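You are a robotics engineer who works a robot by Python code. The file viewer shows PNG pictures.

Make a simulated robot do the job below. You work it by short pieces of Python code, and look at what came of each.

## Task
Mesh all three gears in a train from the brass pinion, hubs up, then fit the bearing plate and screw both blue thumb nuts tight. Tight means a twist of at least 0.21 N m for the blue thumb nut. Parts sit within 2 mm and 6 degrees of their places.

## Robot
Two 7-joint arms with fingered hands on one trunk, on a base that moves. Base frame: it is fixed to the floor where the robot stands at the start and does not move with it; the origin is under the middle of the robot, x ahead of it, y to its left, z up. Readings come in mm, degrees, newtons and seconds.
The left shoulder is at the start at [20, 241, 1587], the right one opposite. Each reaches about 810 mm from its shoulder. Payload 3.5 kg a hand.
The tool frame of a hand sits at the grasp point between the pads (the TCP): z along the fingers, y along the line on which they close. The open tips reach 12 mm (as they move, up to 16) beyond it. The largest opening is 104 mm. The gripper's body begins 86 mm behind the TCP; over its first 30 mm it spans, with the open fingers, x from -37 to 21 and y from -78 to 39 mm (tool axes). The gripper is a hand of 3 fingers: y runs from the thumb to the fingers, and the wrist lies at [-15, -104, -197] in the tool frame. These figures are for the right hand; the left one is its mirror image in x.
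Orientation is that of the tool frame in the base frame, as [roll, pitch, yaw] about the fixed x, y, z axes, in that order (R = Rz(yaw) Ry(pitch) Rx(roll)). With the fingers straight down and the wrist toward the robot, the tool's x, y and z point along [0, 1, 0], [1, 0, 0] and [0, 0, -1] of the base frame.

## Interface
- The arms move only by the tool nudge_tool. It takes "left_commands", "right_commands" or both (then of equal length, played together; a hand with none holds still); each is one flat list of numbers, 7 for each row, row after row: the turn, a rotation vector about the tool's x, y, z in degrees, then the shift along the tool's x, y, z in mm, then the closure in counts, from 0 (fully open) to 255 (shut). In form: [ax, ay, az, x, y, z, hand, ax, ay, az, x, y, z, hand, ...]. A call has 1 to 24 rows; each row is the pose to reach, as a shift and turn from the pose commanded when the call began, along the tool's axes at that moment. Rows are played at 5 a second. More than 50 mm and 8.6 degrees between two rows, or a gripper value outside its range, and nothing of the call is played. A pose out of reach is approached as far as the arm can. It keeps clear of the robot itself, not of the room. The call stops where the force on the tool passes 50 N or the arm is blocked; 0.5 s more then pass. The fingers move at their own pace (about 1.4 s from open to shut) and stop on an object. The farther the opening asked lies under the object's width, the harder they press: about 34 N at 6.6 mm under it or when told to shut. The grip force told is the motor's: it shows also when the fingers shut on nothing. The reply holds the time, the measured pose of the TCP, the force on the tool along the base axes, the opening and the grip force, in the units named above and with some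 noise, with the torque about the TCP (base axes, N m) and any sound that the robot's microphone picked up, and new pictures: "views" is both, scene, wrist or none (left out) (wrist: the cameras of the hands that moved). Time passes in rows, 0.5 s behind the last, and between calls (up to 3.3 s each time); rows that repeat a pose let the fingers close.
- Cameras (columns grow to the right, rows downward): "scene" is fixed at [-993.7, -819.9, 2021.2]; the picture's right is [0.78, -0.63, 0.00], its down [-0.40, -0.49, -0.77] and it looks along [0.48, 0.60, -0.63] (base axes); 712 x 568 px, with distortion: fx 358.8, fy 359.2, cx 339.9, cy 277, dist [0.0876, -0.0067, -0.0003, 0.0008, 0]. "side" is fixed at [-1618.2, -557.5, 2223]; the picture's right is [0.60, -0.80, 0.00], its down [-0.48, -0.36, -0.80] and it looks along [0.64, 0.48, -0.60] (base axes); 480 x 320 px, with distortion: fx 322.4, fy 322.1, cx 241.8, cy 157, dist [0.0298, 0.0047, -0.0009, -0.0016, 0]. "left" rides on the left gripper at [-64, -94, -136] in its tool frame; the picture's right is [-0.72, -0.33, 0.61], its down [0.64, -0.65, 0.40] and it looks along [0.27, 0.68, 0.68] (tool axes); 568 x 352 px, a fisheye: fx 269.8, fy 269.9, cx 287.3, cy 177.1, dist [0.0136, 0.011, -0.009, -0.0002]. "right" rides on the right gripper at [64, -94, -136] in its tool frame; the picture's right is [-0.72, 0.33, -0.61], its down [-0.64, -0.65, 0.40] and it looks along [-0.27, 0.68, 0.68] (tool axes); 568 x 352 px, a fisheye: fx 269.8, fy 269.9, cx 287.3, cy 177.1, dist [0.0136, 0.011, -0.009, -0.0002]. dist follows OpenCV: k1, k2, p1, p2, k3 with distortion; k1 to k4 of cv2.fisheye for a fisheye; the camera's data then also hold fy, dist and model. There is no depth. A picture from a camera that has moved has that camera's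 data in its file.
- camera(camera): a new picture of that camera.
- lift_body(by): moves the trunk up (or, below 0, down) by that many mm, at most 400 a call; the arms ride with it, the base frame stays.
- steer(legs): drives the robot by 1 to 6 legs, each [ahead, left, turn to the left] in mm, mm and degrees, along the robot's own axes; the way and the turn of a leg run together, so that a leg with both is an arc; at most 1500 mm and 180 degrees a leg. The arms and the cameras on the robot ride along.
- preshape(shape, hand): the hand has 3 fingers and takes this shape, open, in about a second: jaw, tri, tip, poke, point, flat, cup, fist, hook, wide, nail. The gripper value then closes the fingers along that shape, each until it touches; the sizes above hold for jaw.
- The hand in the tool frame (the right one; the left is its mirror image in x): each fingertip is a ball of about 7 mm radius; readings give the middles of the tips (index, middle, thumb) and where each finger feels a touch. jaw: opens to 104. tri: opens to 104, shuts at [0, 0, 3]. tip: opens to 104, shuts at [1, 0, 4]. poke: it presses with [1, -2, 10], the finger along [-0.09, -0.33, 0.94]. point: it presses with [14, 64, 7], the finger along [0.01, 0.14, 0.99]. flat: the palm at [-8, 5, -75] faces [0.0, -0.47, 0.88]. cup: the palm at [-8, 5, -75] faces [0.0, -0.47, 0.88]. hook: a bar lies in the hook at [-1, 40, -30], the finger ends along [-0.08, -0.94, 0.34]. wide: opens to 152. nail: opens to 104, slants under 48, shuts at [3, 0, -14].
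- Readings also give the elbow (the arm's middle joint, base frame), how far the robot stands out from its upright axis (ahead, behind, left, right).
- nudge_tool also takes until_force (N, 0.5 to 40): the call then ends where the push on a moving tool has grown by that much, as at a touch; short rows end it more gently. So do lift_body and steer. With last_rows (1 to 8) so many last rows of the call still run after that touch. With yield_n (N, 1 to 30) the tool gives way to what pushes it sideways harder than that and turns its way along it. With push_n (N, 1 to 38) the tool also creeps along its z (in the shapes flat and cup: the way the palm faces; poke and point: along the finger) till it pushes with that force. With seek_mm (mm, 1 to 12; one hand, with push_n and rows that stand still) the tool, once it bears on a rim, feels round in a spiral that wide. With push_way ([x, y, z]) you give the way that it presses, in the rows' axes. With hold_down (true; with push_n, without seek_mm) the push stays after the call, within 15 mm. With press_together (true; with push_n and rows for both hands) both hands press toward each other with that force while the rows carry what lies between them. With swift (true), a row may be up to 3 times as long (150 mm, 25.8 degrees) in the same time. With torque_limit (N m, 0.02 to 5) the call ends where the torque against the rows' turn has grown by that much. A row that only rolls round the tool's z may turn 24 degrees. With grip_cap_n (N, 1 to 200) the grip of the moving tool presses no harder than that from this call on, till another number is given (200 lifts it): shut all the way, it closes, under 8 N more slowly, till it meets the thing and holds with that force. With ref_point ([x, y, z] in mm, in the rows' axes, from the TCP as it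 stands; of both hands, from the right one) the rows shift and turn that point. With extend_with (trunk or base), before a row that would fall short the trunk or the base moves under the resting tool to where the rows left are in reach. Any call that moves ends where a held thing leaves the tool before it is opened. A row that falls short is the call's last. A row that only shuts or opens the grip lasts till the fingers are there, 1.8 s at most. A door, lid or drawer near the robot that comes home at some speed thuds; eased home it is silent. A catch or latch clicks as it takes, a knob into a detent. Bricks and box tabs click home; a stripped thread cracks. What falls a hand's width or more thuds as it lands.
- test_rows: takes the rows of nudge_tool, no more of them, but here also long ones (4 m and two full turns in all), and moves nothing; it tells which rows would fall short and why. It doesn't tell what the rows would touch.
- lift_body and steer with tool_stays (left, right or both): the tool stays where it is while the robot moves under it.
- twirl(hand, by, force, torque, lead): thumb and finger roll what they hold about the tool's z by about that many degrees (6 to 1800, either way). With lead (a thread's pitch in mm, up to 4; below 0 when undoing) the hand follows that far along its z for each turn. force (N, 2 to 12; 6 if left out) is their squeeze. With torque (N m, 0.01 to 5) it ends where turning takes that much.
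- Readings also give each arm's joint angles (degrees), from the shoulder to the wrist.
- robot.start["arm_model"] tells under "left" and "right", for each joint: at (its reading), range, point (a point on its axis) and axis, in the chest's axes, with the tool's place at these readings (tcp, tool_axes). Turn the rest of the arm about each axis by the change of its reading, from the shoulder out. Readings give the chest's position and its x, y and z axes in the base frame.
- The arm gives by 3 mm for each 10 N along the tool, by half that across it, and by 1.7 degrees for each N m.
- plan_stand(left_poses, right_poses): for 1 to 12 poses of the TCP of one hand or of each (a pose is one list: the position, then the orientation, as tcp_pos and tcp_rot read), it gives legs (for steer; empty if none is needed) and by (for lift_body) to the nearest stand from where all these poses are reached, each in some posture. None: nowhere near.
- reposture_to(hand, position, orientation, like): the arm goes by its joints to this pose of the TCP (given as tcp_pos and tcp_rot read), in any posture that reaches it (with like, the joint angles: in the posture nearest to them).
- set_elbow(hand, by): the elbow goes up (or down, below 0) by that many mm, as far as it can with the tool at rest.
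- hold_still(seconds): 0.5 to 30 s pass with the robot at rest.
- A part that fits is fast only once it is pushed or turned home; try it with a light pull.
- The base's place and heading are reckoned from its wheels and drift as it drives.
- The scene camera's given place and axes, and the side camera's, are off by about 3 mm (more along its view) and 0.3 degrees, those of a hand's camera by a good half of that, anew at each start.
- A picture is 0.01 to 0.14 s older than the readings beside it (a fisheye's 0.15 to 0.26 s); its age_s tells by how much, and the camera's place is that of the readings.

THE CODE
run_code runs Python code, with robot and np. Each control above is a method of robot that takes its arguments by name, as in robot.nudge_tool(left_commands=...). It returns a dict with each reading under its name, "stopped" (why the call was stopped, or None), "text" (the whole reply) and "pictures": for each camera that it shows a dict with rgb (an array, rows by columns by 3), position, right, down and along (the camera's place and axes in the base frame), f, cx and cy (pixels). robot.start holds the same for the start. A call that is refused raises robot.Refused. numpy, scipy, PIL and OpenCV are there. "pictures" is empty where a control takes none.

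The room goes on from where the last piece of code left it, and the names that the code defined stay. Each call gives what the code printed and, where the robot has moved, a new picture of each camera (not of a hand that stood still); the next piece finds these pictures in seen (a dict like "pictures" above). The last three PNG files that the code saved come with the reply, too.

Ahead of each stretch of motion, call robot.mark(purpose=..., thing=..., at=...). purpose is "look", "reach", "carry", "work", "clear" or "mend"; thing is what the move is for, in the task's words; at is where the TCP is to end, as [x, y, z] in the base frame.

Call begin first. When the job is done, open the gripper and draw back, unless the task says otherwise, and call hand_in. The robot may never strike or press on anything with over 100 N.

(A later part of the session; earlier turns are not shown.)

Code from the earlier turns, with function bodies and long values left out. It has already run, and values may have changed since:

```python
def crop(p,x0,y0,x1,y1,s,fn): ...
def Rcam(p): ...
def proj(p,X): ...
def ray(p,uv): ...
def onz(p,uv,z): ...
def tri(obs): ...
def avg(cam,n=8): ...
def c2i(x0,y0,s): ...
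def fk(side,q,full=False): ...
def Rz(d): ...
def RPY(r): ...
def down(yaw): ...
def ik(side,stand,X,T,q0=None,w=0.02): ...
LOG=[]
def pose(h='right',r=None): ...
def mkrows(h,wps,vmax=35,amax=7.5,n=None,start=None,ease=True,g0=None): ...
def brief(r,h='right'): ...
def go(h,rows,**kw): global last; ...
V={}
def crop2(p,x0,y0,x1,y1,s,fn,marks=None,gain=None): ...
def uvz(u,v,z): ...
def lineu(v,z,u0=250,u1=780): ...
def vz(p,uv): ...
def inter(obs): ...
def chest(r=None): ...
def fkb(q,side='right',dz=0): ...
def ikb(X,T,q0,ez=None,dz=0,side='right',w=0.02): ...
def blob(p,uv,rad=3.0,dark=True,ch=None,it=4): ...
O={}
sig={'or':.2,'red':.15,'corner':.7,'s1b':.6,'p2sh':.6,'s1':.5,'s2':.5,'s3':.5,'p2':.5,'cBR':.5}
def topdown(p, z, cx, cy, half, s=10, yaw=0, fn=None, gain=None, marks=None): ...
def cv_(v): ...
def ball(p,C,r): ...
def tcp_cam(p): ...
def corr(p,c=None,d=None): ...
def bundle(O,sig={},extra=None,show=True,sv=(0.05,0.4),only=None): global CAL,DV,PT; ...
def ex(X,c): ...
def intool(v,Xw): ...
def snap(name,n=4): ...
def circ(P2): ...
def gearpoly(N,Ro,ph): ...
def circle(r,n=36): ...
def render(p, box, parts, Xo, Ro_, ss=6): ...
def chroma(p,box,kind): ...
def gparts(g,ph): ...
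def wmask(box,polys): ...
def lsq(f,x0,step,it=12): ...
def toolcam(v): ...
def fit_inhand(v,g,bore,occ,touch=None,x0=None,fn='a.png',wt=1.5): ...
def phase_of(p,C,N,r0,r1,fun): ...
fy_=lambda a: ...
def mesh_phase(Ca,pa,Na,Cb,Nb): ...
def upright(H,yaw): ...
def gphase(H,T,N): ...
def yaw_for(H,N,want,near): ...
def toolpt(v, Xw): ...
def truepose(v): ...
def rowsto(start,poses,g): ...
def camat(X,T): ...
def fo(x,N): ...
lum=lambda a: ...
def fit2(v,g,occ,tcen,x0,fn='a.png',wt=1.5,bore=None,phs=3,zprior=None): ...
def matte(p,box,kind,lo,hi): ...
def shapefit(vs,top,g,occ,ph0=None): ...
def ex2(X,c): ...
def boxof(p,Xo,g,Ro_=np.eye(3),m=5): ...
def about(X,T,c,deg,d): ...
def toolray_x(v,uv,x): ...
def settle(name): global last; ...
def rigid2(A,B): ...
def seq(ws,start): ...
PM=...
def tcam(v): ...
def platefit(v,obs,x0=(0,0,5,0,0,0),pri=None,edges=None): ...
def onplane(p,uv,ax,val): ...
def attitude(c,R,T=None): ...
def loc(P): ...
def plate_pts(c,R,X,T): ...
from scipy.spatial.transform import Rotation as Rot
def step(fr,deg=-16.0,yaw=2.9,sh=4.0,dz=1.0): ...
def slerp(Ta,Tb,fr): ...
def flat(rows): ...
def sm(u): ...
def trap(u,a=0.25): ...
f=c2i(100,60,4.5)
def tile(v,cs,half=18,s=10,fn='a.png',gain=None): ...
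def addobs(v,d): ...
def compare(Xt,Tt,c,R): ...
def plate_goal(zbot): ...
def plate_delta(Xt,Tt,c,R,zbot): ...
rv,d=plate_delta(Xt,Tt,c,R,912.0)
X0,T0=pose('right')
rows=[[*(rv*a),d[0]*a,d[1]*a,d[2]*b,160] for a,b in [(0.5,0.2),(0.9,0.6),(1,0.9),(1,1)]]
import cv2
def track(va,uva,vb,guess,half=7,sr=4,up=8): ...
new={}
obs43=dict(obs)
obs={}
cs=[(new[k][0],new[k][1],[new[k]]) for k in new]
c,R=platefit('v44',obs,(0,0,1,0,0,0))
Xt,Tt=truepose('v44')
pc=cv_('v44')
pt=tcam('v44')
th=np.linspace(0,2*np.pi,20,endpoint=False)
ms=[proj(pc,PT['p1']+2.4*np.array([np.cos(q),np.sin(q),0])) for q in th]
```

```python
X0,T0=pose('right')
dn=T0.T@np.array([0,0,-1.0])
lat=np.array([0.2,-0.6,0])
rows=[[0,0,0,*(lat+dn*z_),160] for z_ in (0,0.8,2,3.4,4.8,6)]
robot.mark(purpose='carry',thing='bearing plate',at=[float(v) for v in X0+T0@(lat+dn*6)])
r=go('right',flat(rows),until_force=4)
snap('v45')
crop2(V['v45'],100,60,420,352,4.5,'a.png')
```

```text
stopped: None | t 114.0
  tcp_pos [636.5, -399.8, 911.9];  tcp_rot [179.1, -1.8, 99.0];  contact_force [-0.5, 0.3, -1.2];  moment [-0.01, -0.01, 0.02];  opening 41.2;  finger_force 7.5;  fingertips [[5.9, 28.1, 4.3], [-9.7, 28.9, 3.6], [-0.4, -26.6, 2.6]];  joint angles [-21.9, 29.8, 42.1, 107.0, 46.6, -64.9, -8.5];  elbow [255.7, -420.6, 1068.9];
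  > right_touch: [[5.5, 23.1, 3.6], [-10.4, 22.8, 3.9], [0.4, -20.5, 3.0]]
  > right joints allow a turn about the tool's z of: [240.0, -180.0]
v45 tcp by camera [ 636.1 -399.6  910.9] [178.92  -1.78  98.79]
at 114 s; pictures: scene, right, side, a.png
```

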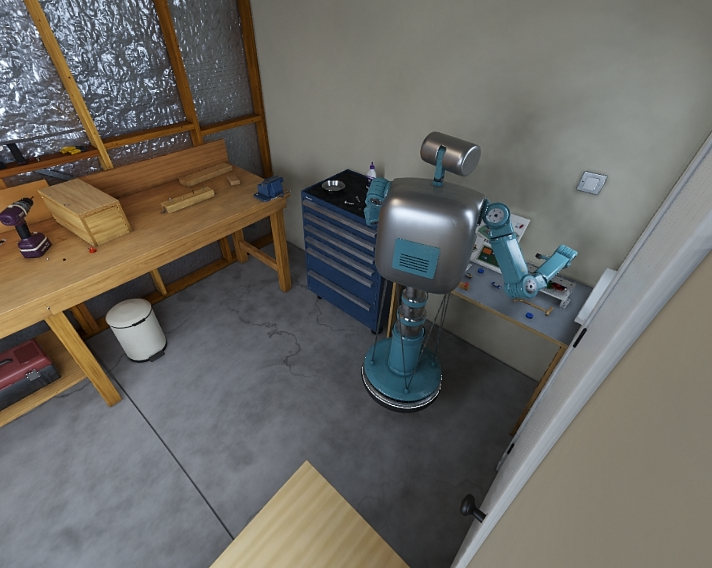

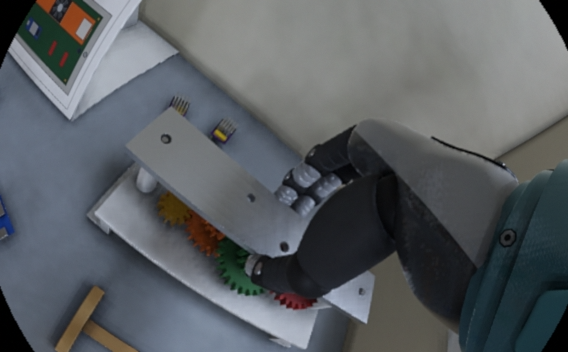

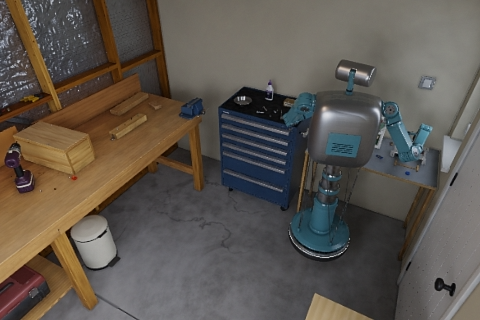

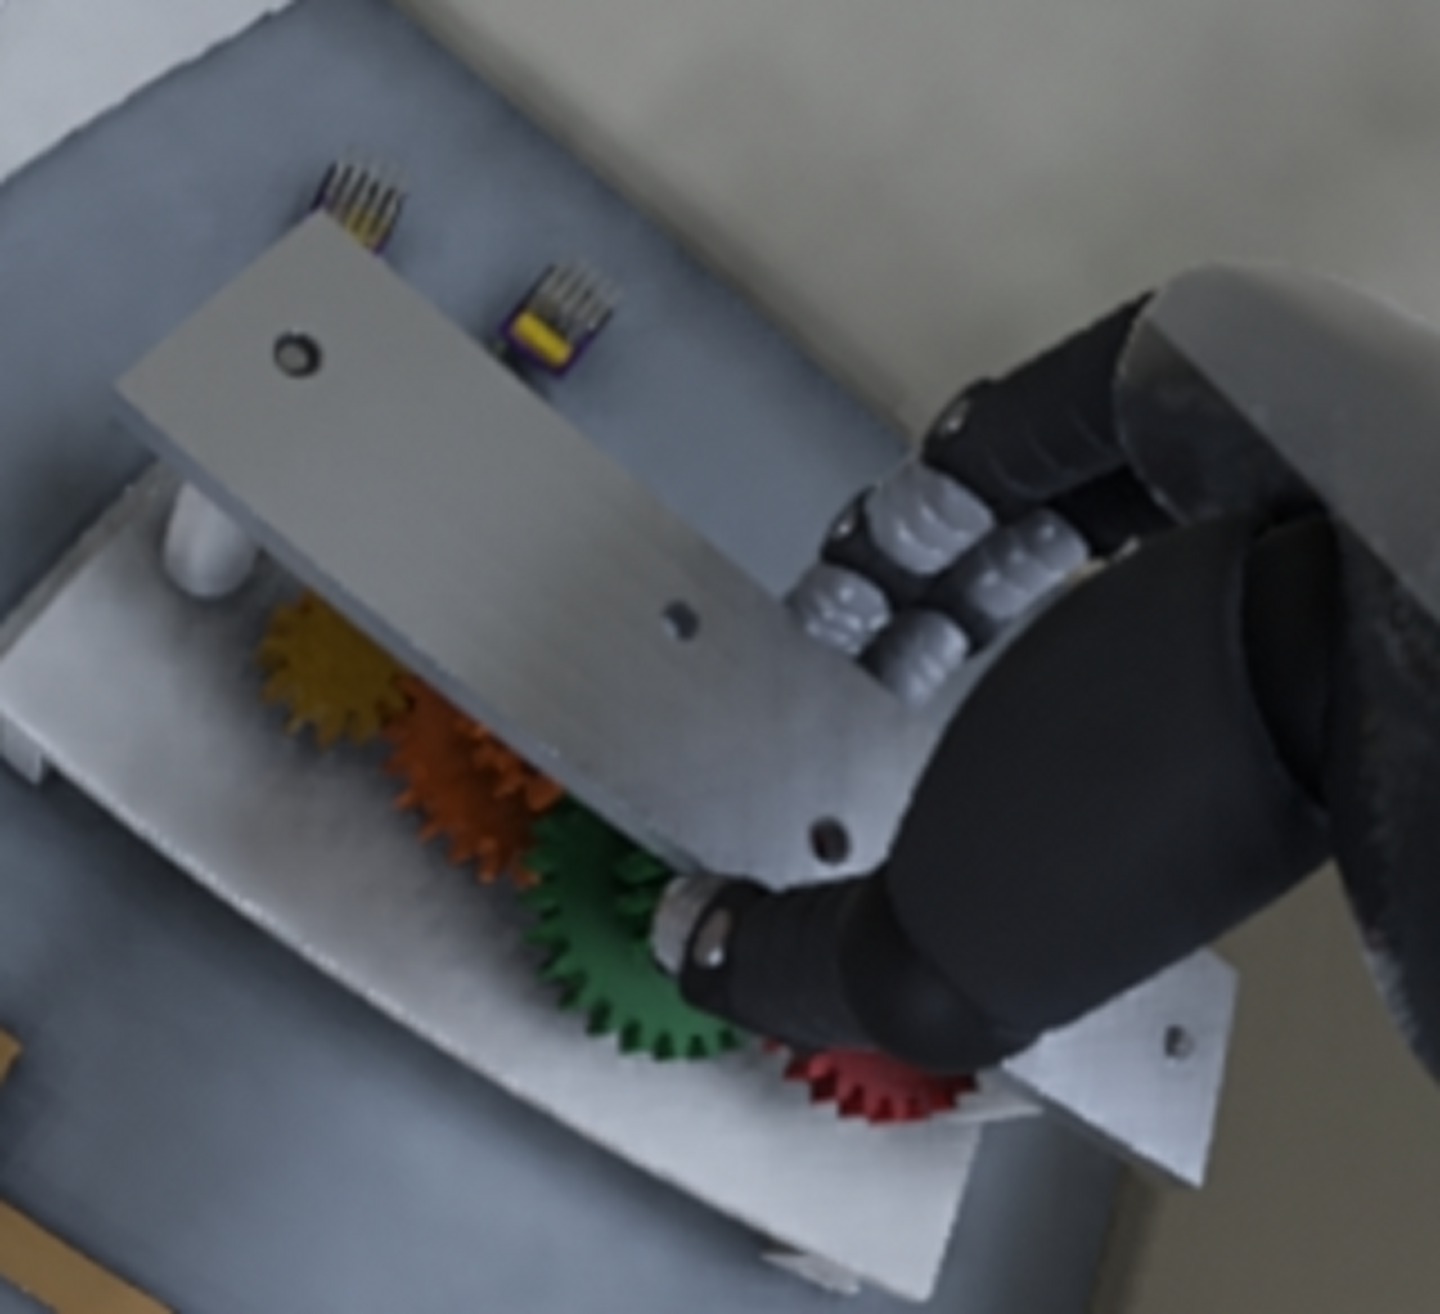

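```python
pc=cv_('v45'); new={}
for k,h in [('pin',12),('cFR',4),('drv2',6),('sign',7)]:
    g=proj(pc,PT[k]).ravel(); uv,q=track('v43',O[k]['v43'],'v45',g,half=h); new[k]=uv; print(k,np.round(uv-g,2),round(q,3))
addobs('v45',new); bundle(O,sig=sig,extra=ex2,sv=(0.1,0.8),only=['v45'],show=False)
obs={}
for k in ['h4','h3','cpp','cpm','cmp','cmm']:
    obs[k],q=track('v43',obs43[k],'v45',obs43[k],half=6,sr=4)
obs['h5']=f(297,354); obs['h1']=f(1177,1043)
c,R=platefit('v45',obs,(0,0,1,0,0,0))
Xt,Tt=truepose('v45'); compare(Xt,Tt,c,R)
rv,d=plate_delta(Xt,Tt,c,R,897); print(rv,d)
```

```text
pin [-0.5   2.38] 0.948
cFR [0.12 0.88] 0.995
drv2 [0.88 0.5 ] 0.936
sign [0.62 0.38] 0.984
v45 plate in tool [-0.7   1.96  0.48  1.33 -0.7  -0.3 ] sd [0.12 0.16 0.21 0.45 0.16 0.12] res px [-0.1 -0.3  0.2  0.3  0.4  0.2 -0.5 -0.2  0.2 -0.2  0.  -0.2  0.1  0.2
 -0.3  0.1]
h5 p1 target - hole(bottom) in tool axes [ 0.79 -0.9  -3.72]
h4 s1 target - hole(bottom) in tool axes [ 0.45 -1.66  8.98]
h3 s2 target - hole(bottom) in tool axes [ 0.45 -1.39  8.21]
h2 s3 target - hole(bottom) in tool axes [-0.02 -1.05  7.42]
h1 p2 target - hole(bottom) in tool axes [ 0.03 -0.84 -7.2 ]
[-0.2614404  -1.09429686 -0.02450404] [ 0.11904797 -1.14755797  7.73397182]
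at 114 s; pictures: none, as the robot has not moved
```

```python
X0,T0=pose('right')
dn=T0.T@np.array([0,0,-1.0])
lat=np.array([0.1,-0.9,0])
zs=(1,3,5,6.8,8.2,9.4,10.6,11.6,12.6,13.4,14.2)
rows=[[-0.2*min(1,z_/4),-0.8*min(1,z_/5),0,*(lat*min(1,z_/3)+dn*z_),160] for z_ in zs]
robot.mark(purpose='carry',thing='bearing plate',at=[float(v) for v in X0+T0@(lat+dn*12)])
r=go('right',flat(rows),until_force=5)
snap('v46')
crop2(V['v46'],100,60,420,352,4.5,'a.png')
```

```text
stopped: None | t 116.5
  tcp_pos [635.3, -399.7, 899.8];  tcp_rot [178.6, -0.9, 99.0];  contact_force [2.0, 1.4, 2.4];  moment [0.01, -0.01, -0.01];  opening 41.4;  finger_force 7.6;  fingertips [[5.9, 28.1, 4.3], [-9.7, 28.9, 3.6], [0.3, -26.0, 1.4]];  joint angles [-21.9, 28.7, 40.9, 106.1, 45.0, -62.7, -9.4];  elbow [253.6, -415.3, 1065.8];
  > right_touch: [[6.2, 23.7, 3.6], [-10.0, 23.8, 4.0], [-0.3, -19.9, 1.5]]
  > right joints allow a turn about the tool's z of: [230.0, -180.0]
v46 tcp by camera [ 634.8 -397.9  900.6] [178.61  -0.67  98.88]
at 116 s; pictures: scene, right, side, a.png
```

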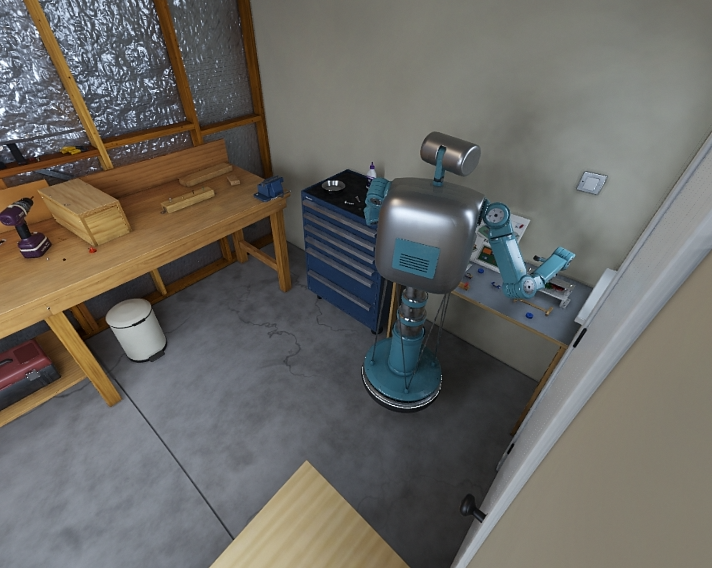

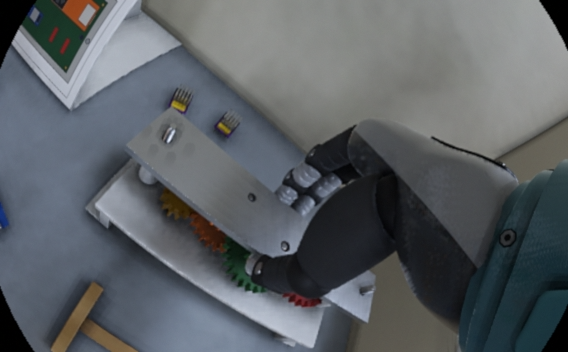

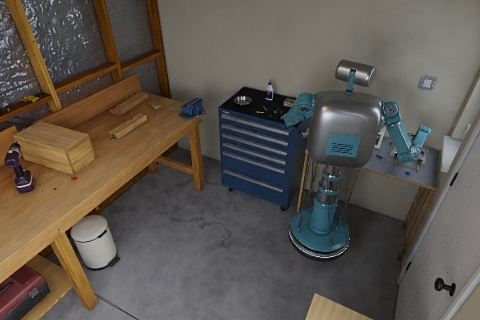

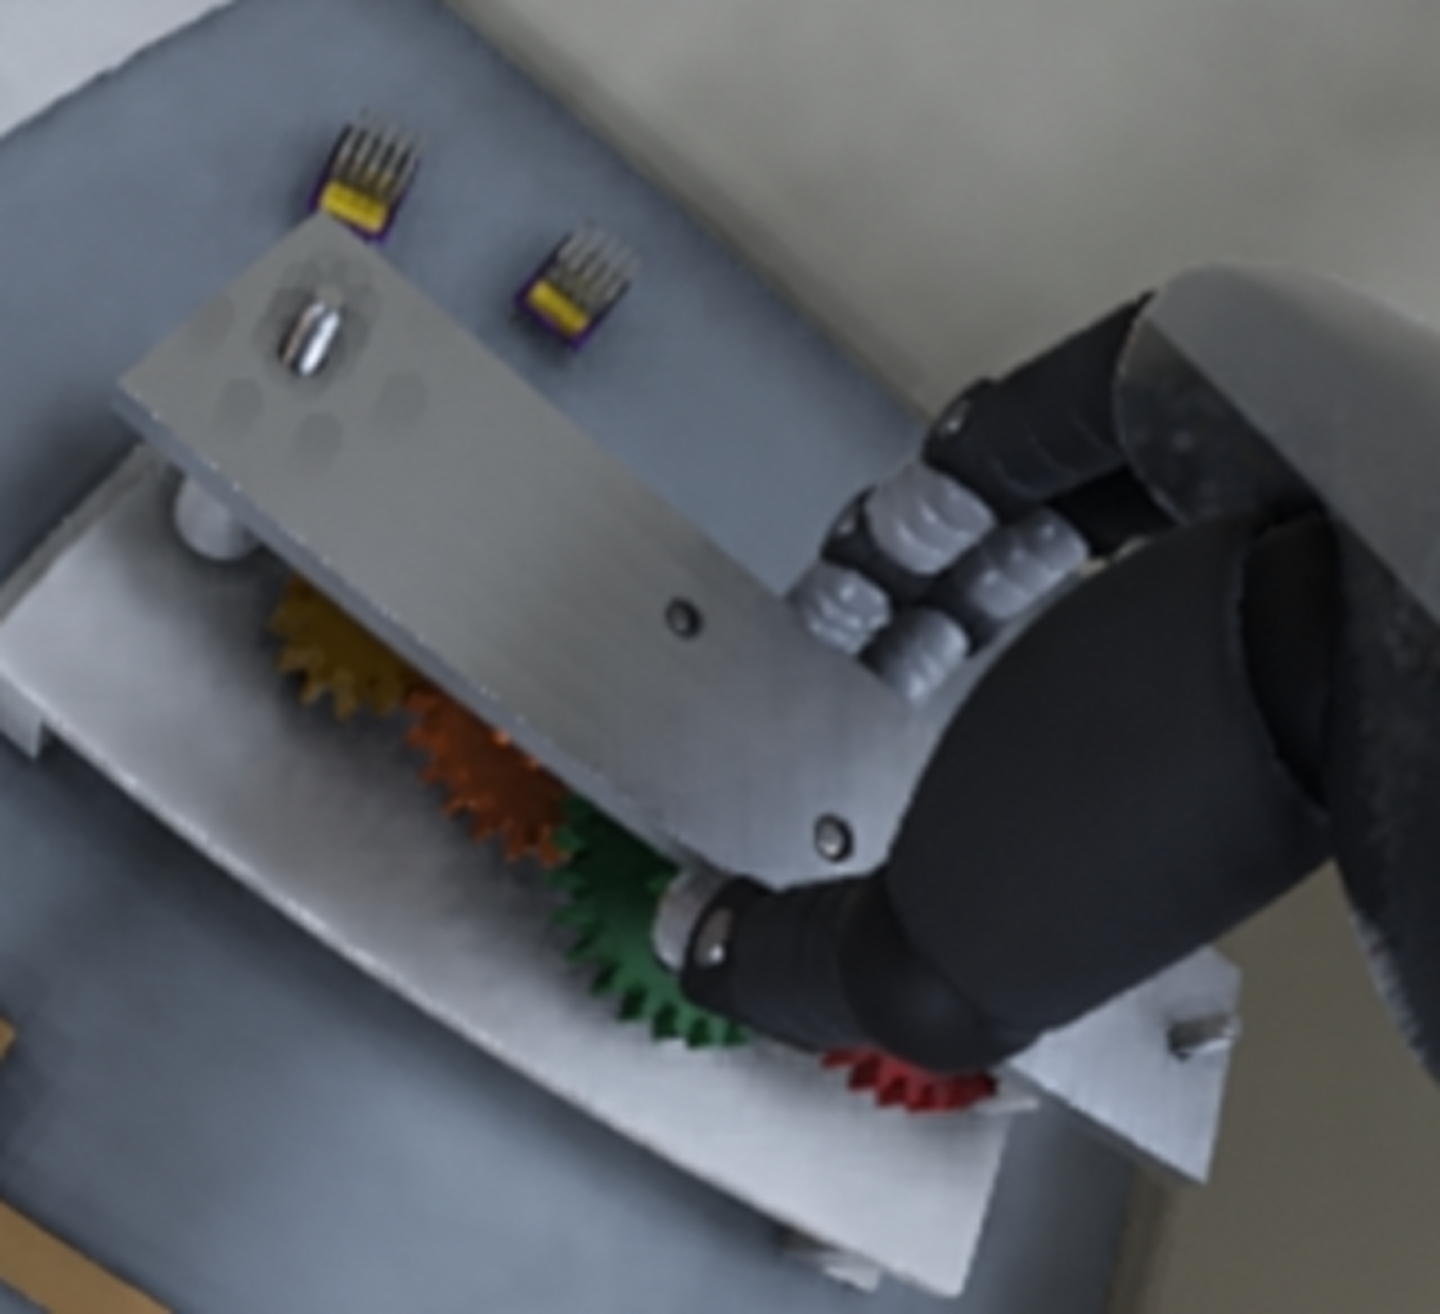

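```python
pc=cv_('v46'); new={}
for k,h in [('cFR',4),('drv2',6),('sign',7)]:
    g=proj(pc,PT[k]).ravel(); uv,q=track('v43',O[k]['v43'],'v46',g,half=h); new[k]=uv; print(k,np.round(uv-g,2),round(q,3))
new['drv']=f(355,209); new['p1']=f(325,303); new['p2']=f(1230,1027)
for k in ['drv','p1','p2']: print(k,np.round(np.array(new[k])-proj(pc,PT[k]).ravel(),2))
addobs('v46',{k:new[k] for k in ['cFR','drv2','sign','drv']}); bundle(O,sig=sig,extra=ex2,sv=(0.1,0.8),only=['v46'],show=False)
obs={}
for k in ['cpp','cpm','cmp','cmm']:
    obs[k],q=track('v43',obs43[k],'v46',obs43[k],half=5,sr=4); print(k,obs[k],q)
obs['cpp']=f(322,210)
obs['h4']=f(684,618); obs['h3']=f(833,837); obs['h5']=f(301,354); obs['h1']=f(1183,1042)
c,R=platefit('v46',obs,(0,0,1,0,0,0))
Xt,Tt=truepose('v46'); compare(Xt,Tt,c,R)
print('plate top centre',Xt+Tt@c,Rot.from_matrix(Tt@R).as_euler('xyz',degrees=True))
pc=cv_('v46')
tile('v46',[(169,132,[proj(pc,PT['p1'])]),(368,290,[proj(pc,PT['p2'])]),(252,197,[proj(pc,PT['s1'])]),(285,246,[proj(pc,PT['s2'])])],half=14,s=12)
```

```text
cFR [-0.12 -0.12] 0.996
drv2 [-0.38 -1.12] 0.933
sign [-0.5 -1. ] 0.981
drv [ 0.25 -1.01]
p1 [-0.33 -1.89]
p2 [ 0.96 -1.49]
cpp [165.61111111 109.44444444] 0.6381741166114807
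cpm [125.33333333 144.69444444] 0.9440552592277527
cmp [375.125      275.48611111] 0.9911836385726929
cmm [367.40277778 322.41666667] 0.9906409978866577
v46 plate in tool [-0.78  2.62  0.44  1.78 -1.23 -0.1 ] sd [0.12 0.16 0.21 0.45 0.16 0.12] res px [ 0.2 -0.   0.  -0.   0.3 -0.2  0.2  0.3 -0.4 -0.   0.3  0.2  0.   0.1
 -0.7 -0.2]
h5 p1 target - hole(bottom) in tool axes [  0.47   0.31 -17.5 ]
h4 s1 target - hole(bottom) in tool axes [ 0.41 -0.39 -2.91]
h3 s2 target - hole(bottom) in tool axes [ 0.33 -0.04 -2.58]
h2 s3 target - hole(bottom) in tool axes [-0.14  0.38 -2.25]
h1 p2 target - hole(bottom) in tool axes [ -0.39   0.75 -15.64]
plate top centre [ 637.57508801 -398.86244157  899.68132787] [-179.5805425     0.58996536   98.96157201]
0 origin 155 118
1 origin 354 276
2 origin 238 183
3 origin 271 232
at 116 s; pictures: a.png
```

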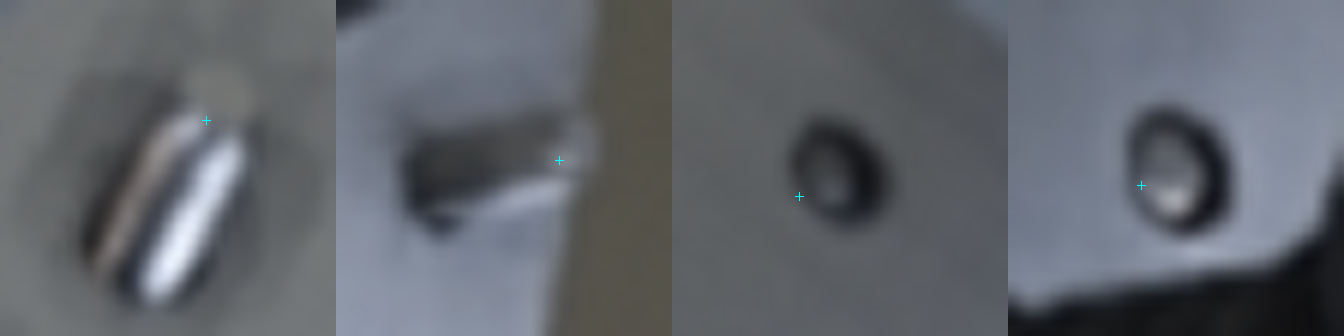

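```python
crop2(V['v37'],0,60,70,220,8,'a.png')
crop2(V['v41'],258,122,314,174,18,'b.png',gain=(0,200))
pc37=cv_('v37')
print(np.linalg.norm(PT['p2']-pc37['position']),proj(pc37,PT['p2']),proj(pc37,PT['p2']+[0,0,2.5]),proj(pc37,PT['p2']-[0,0,10]),proj(pc37,PT['p2']-[0,0,17]))
```

```text
38.40047869052387 [[ 4.85647023 93.60323186]] [[ 5.35644671 77.23692282]] [[  6.9822914  145.91946796]] [[ 10.24576571 172.78837695]]
at 116 s; pictures: a.png, b.png
```

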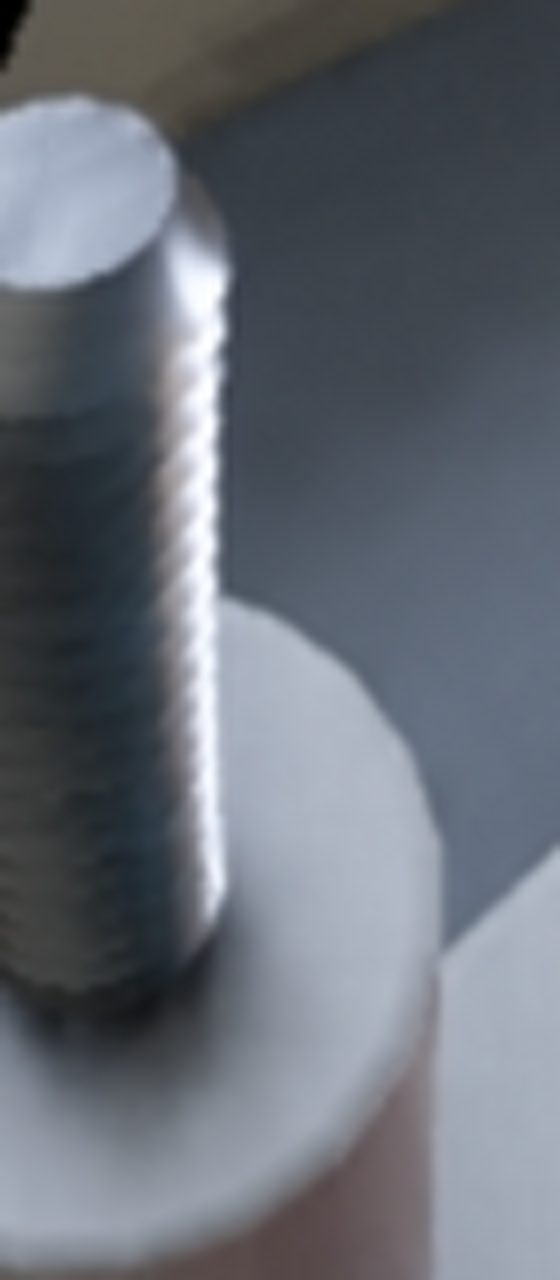

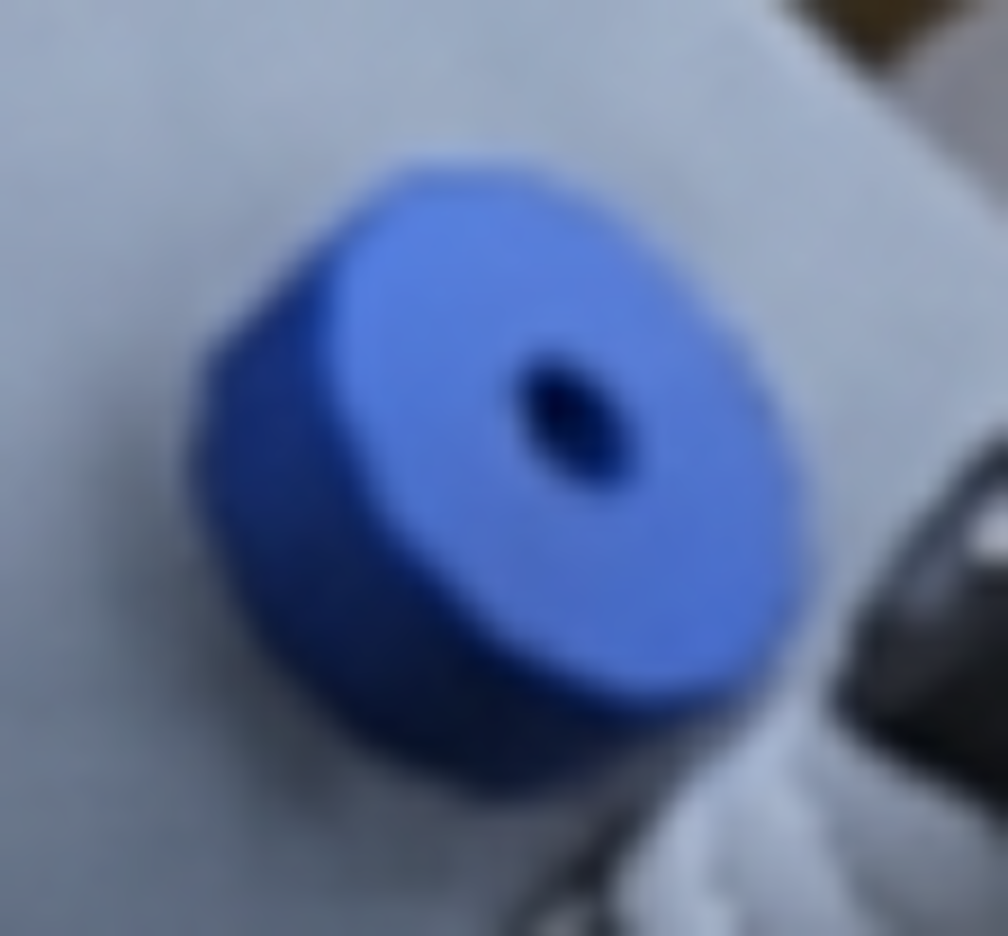

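```python
def bluehole(v,uv,half=4):
    I=V[v]['rgb'].astype(float)[...,2]
    x,y=int(round(uv[0])),int(round(uv[1]))
    P=I[y-half-2:y+half+3,x-half-2:x+half+3]
    w=np.clip(np.percentile(P,75)*0.85-P,0,None)
    gy,gx=np.mgrid[y-half-2:y+half+3,x-half-2:x+half+3]
    w*=((gx-uv[0])**2+(gy-uv[1])**2<=(half+1.5)**2)
    return np.array([(w*gx).sum(),(w*gy).sum()])/w.sum()
g={'v36':c2i(110,60,4.6)(853,258),'v37':c2i(110,40,4.6)(777,454),'v38':c2i(110,40,4)(662,431),'v39':c2i(80,80,4)(737,352),'v40':c2i(100,60,4.5)(848,391),'v41':c2i(100,60,4.5)(853,383),'v42':c2i(100,60,4.5)(820,410)}
NB={v:bluehole(v,g[v]) for v in g}
for v in NB: print(v,np.round(NB[v],1),np.round(onz(cv_(v),NB[v],811.6),1))
nB=np.mean([onz(cv_(v),NB[v],811.6) for v in NB],0)
X0,T0=pose('right')
Th=down(95)
H=np.array([nB[0],nB[1],858.0])
wps=[(X0+[0,0,28],T0,105),(X0+np.array([-50,-10,45]),Th,80),(np.array([H[0]+35,H[1]+6,900.]),Th,30),(H,Th,0)]
rows=mkrows('right',wps,vmax=34,start=(X0,T0),g0=112)
rows=np.array(rows).reshape(-1,7)
rows=np.vstack([[0,0,0,0,0.5,-1.5,112],rows])
for r_ in rows: print(np.round(X0+T0@r_[3:6]),round(r_[6]))
print(robot.test_rows(right_commands=flat(rows))['text'])
```

```text
v36 [295.2 116. ] [ 435.5 -447.   811.6]
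v37 [278.2 138.5] [ 433.1 -446.6  811.6]
v38 [275.3 147.1] [ 437.2 -448.8  811.6]
v39 [263.7 167.8] [ 433.8 -446.1  811.6]
v40 [288.  146.5] [ 435.1 -445.8  811.6]
v41 [289.3 145. ] [ 435.  -446.4  811.6]
v42 [281.7 151.2] [ 431.3 -446.7  811.6]
[ 636. -400.  901.] 112
[ 635. -400.  917.] 108
[ 630. -401.  934.] 99
[ 594. -408.  944.] 84
[ 563. -415.  943.] 71
[ 532. -424.  934.] 58
[ 503. -432.  920.] 46
[ 476. -439.  904.] 33
[ 454. -444.  885.] 17
[ 440. -446.  866.] 5
[ 434. -447.  858.] 0
every row is in reach
right fingertips at the last pose, as now bent (base frame): [[462.0, -437.0, 852.0], [464.0, -453.0, 852.0], [408.0, -448.0, 854.0]]
at 116 s; pictures: scene, side
```

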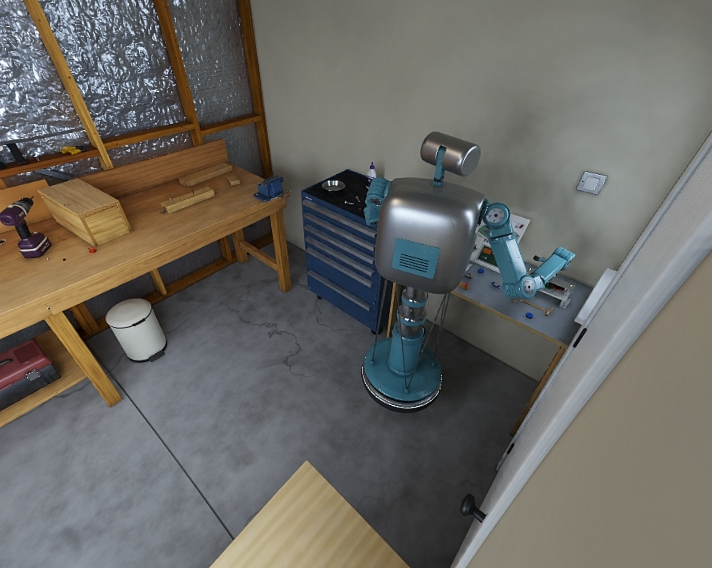

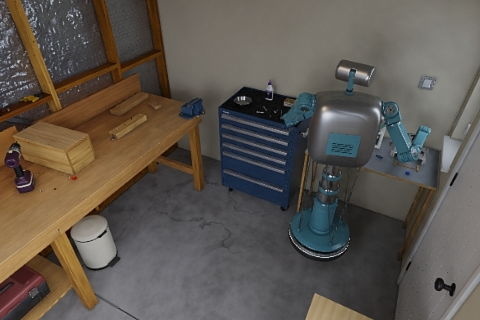

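```python
robot.mark(purpose='clear',thing='bearing plate',at=[float(v) for v in X0+np.array([0,0,35])])
r=go('right',flat([[0,0,0,0,0,0,118],[0,0,0,0,0.3,-3,115],[0,0,0,0,0.3,-14,110],[0,0,0,0,0,-28,105]]))
snap('v47')
crop2(V['v47'],80,60,420,352,4,'a.png')
print(r['right_contact_force'])
```

```text
stopped: None | t 118.6
  tcp_pos [633.4, -400.7, 925.5];  tcp_rot [178.7, -0.9, 99.0];  contact_force [-0.6, 0.2, 0.1];  moment [-0.01, -0.03, 0.04];  opening 60.0;  finger_force 0.1;  fingertips [[6.3, 36.8, 4.1], [-11.4, 37.5, 3.8], [-0.6, -38.4, 3.5]];  joint angles [-23.0, 30.2, 43.3, 109.9, 46.2, -66.4, -7.1];  elbow [252.8, -427.0, 1070.2];
  > right joints allow a turn about the tool's z of: [240.0, -180.0]
v47 tcp by camera [ 633.  -398.7  925.1] [178.69  -0.72  98.95]
[-0.6, 0.2, 0.1]
at 119 s; pictures: scene, right, side, a.png
```

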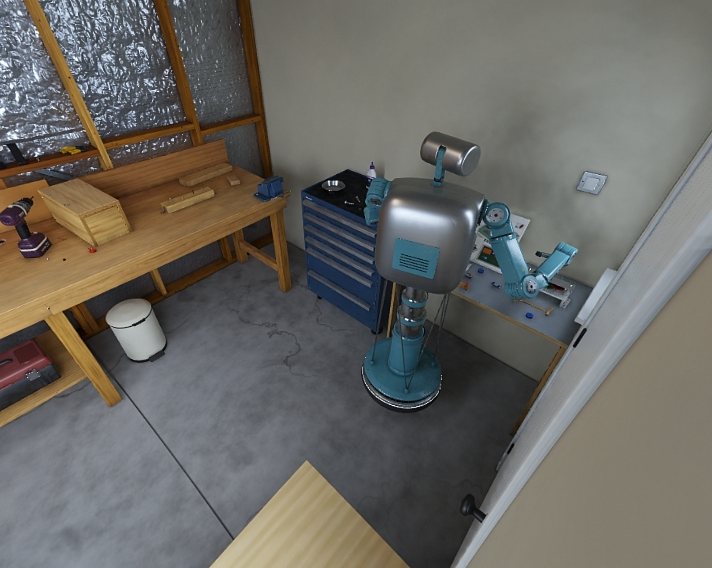

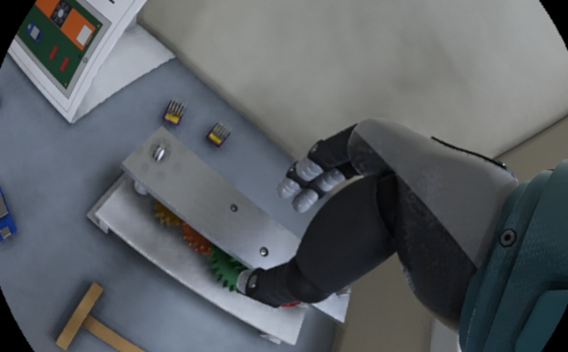

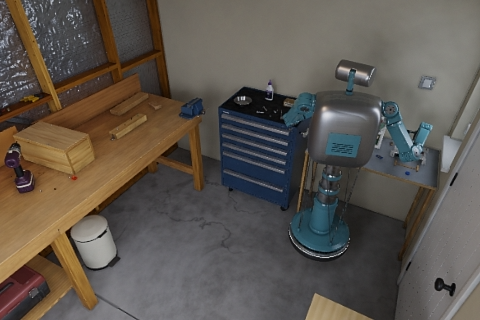

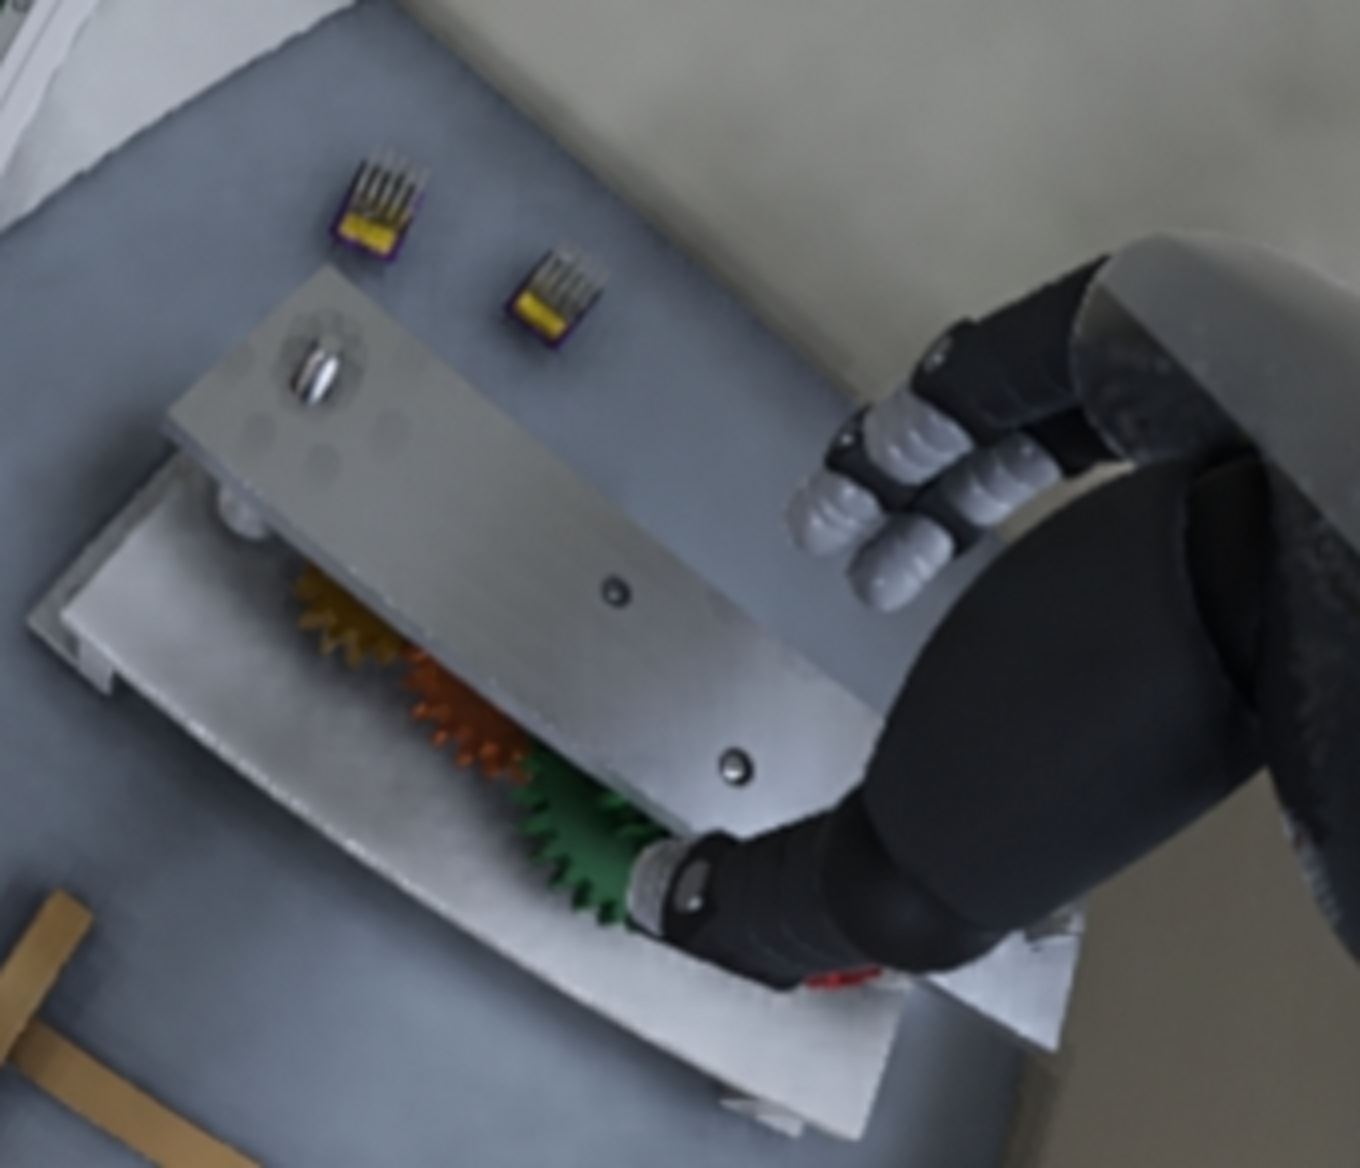

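```python
X0,T0=pose('right')
wps=[(X0+np.array([-45,-10,10]),Th,85),(np.array([H[0]+40,H[1]+8,898.]),Th,30),(H,Th,0)]
rows=np.array(mkrows('right',wps,vmax=34,start=(X0,T0),g0=105)).reshape(-1,7)
for r_ in rows: print(np.round(X0+T0@r_[3:6]),round(r_[6]))
robot.mark(purpose='reach',thing='blue thumb nut',at=[float(v) for v in H])
r=go('right',flat(rows))
last=robot.preshape(shape='tip',hand='right'); LOG.append(last); brief(last,'right')
snap('v48')
crop2(V['v48'],150,100,400,340,5,'a.png')
```

```text
[ 620. -404.  930.] 99
[ 595. -409.  935.] 88
[ 565. -416.  933.] 74
[ 535. -424.  926.] 60
[ 505. -431.  914.] 46
[ 479. -438.  900.] 32
[ 455. -443.  883.] 16
[ 440. -446.  866.] 5
[ 434. -447.  858.] 0
stopped: None | t 120.9
  tcp_pos [435.0, -445.0, 857.4];  tcp_rot [179.9, -0.2, 95.0];  contact_force [-0.2, 1.3, -0.2];  moment [-0.01, -0.02, 0.02];  opening 96.5;  finger_force 0.2;  fingertips [[6.1, 58.2, 2.5], [-11.1, 58.9, 4.6], [0.3, -58.6, 1.9]];  joint angles [-49.4, 3.8, 52.6, 117.4, 59.2, -49.3, -29.7];  elbow [78.0, -369.3, 1109.7];
  > right joints allow a turn about the tool's z of: [20.0, -280.0]
stopped: None | t 121.9
  tcp_pos [435.3, -444.8, 857.6];  tcp_rot [179.9, -0.2, 95.0];  contact_force [-0.4, 0.4, -0.2];  moment [-0.03, -0.05, 0.07];  opening 95.4;  finger_force 0.0;  fingertips [[-0.2, 57.1, 3.5], [-9.2, -3.4, -45.0], [0.3, -58.6, 1.9]];  joint angles [-49.4, 3.8, 52.6, 117.4, 59.2, -49.3, -29.6];  elbow [78.0, -369.3, 1109.7];
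v48 tcp by camera [ 435.3 -444.3  858.3] [ 1.7979e+02 -1.2000e-01  9.4910e+01]
at 123 s; pictures: scene, right, side, a.png
```

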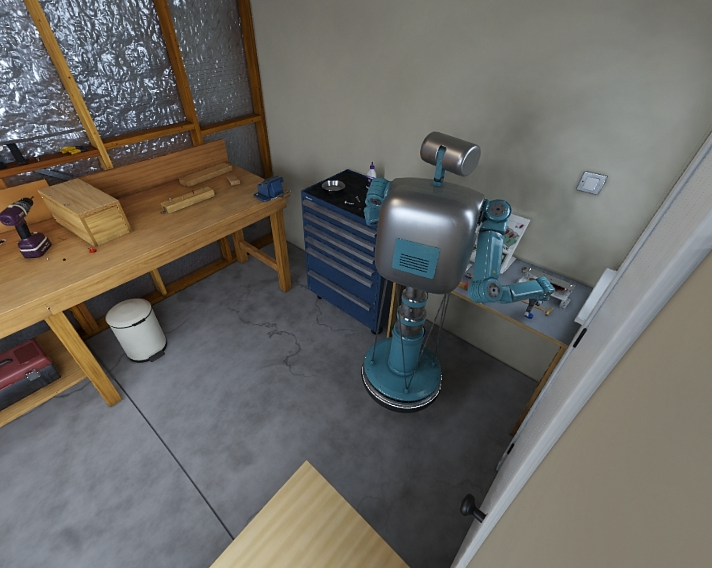

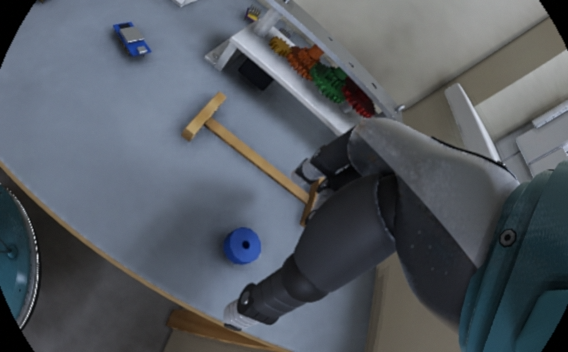

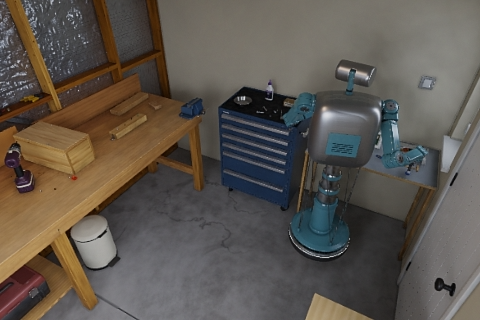

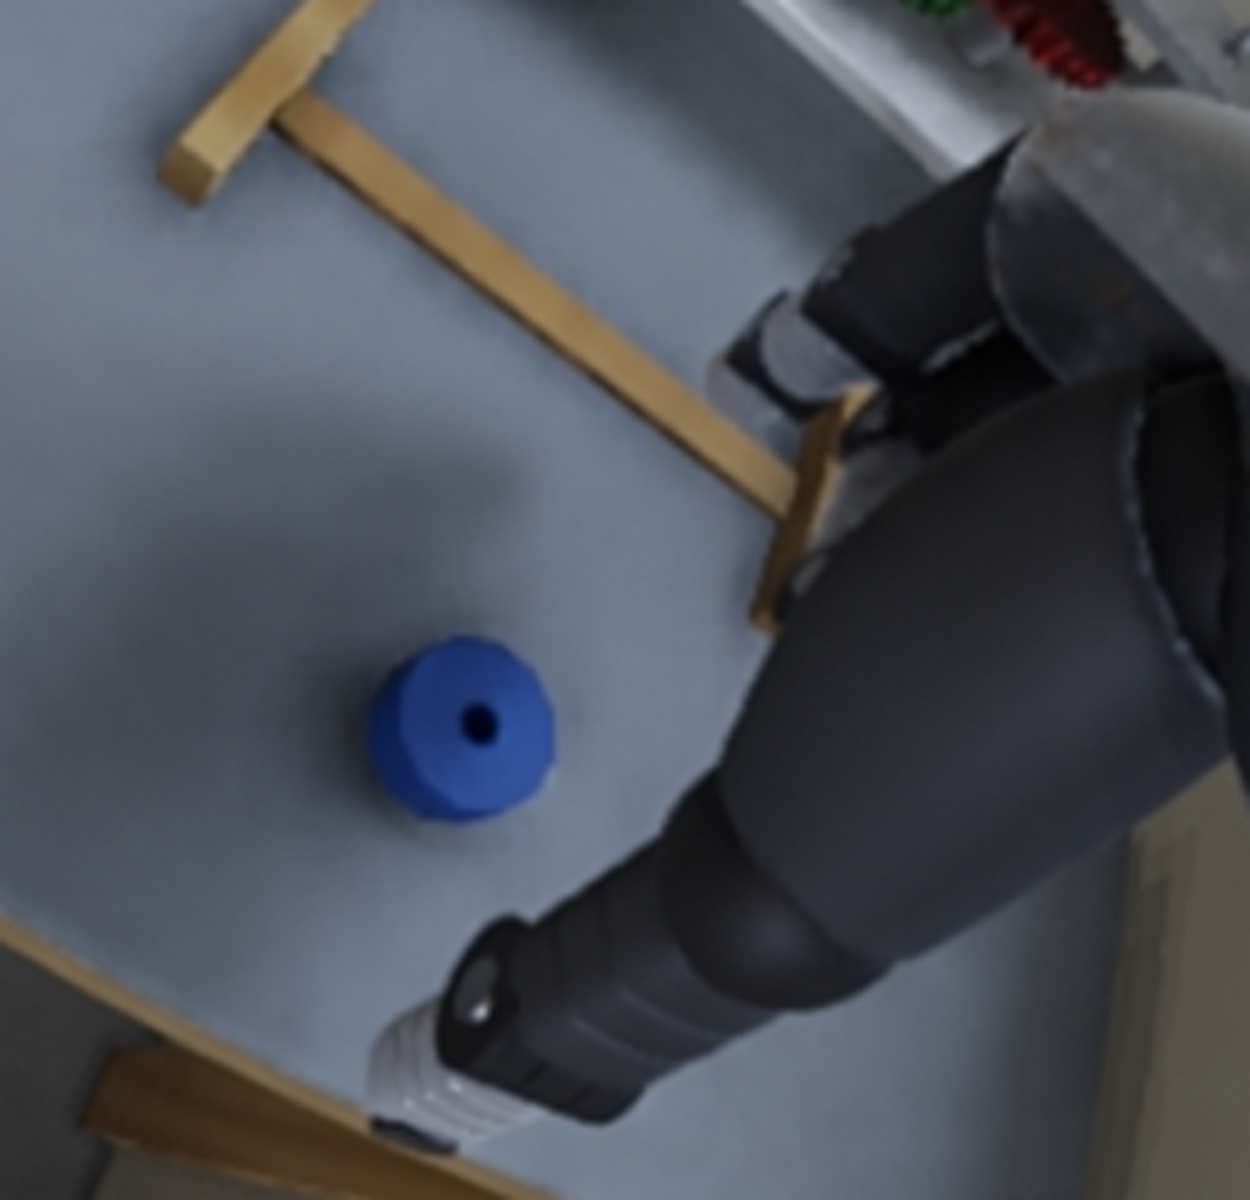

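```python
from scipy.optimize import least_squares
from scipy.spatial import ConvexHull
def blue_contour(v,uv,half=28,up=6):
    I=V[v]['rgb'].astype(np.float32)
    x0,y0=int(uv[0])-half,int(uv[1])-half
    g=np.arange(2*half*up)/up
    mx,my=np.meshgrid(g+x0,g+y0)
    P=cv2.remap(I,mx.astype(np.float32),my.astype(np.float32),cv2.INTER_CUBIC,borderMode=cv2.BORDER_REPLICATE)
    # red channel drops sharply at the nut's edge
    b=(P[...,2]-P[...,0])/(P[...,2]+P[...,0]+8)
    m=(b>0.27).astype(np.uint8)
    cs,_=cv2.findContours(m,cv2.RETR_EXTERNAL,cv2.CHAIN_APPROX_NONE)
    cn=max(cs,key=cv2.contourArea)[:,0,:]/up+[x0,y0]
    return cn[::6]
def cyl_outline(p,top,ax,r,h):
    ax=ax/np.linalg.norm(ax); a=np.cross(ax,[1,0,0.]); a/=np.linalg.norm(a); b=np.cross(ax,a)
    th=np.linspace(0,2*np.pi,48,endpoint=False)
    C=top+r*(np.outer(np.cos(th),a)+np.outer(np.sin(th),b))
    U=proj(p,np.vstack([C,C+ax*h])); return ConvexHull(U)
def hulld(hl,pts): return (pts@hl.equations[:,:2].T+hl.equations[:,2]).max(1)
hb=bluehole('v48',c2i(150,100,5)(479,724)); print(hb)
cn=blue_contour('v48',hb)
pc=cv_('v48')
def res(x):
    top=np.array([x[0],x[1],798+x[3]])
    return np.r_[hulld(cyl_outline(pc,top,np.array([0,0,-1.]),x[2],x[3]),cn),3*(proj(pc,top).ravel()-hb)]
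s_=least_squares(res,[434,-447,13,13]); print(s_.x,np.std(s_.fun))
Xc,Tc=tcp_cam(V['v48'])
top=np.array([s_.x[0],s_.x[1],798+s_.x[3]])
print('nut top in tool',Tc.T@(top-Xc))
crop2(V['v48'],215,220,270,272,16,'a.png',marks=list(cn[::3]))
crop2(V['v48'],220,0,420,150,7,'b.png',gain=(0,190))
```

```text
[245.15808994 244.26765569]
[ 440.28224747 -447.32503617   14.6111715    12.11919782] 0.2788516168428467
nut top in tool [-3.57749323  4.47872985 48.17691265]
at 123 s; pictures: a.png, b.png
```

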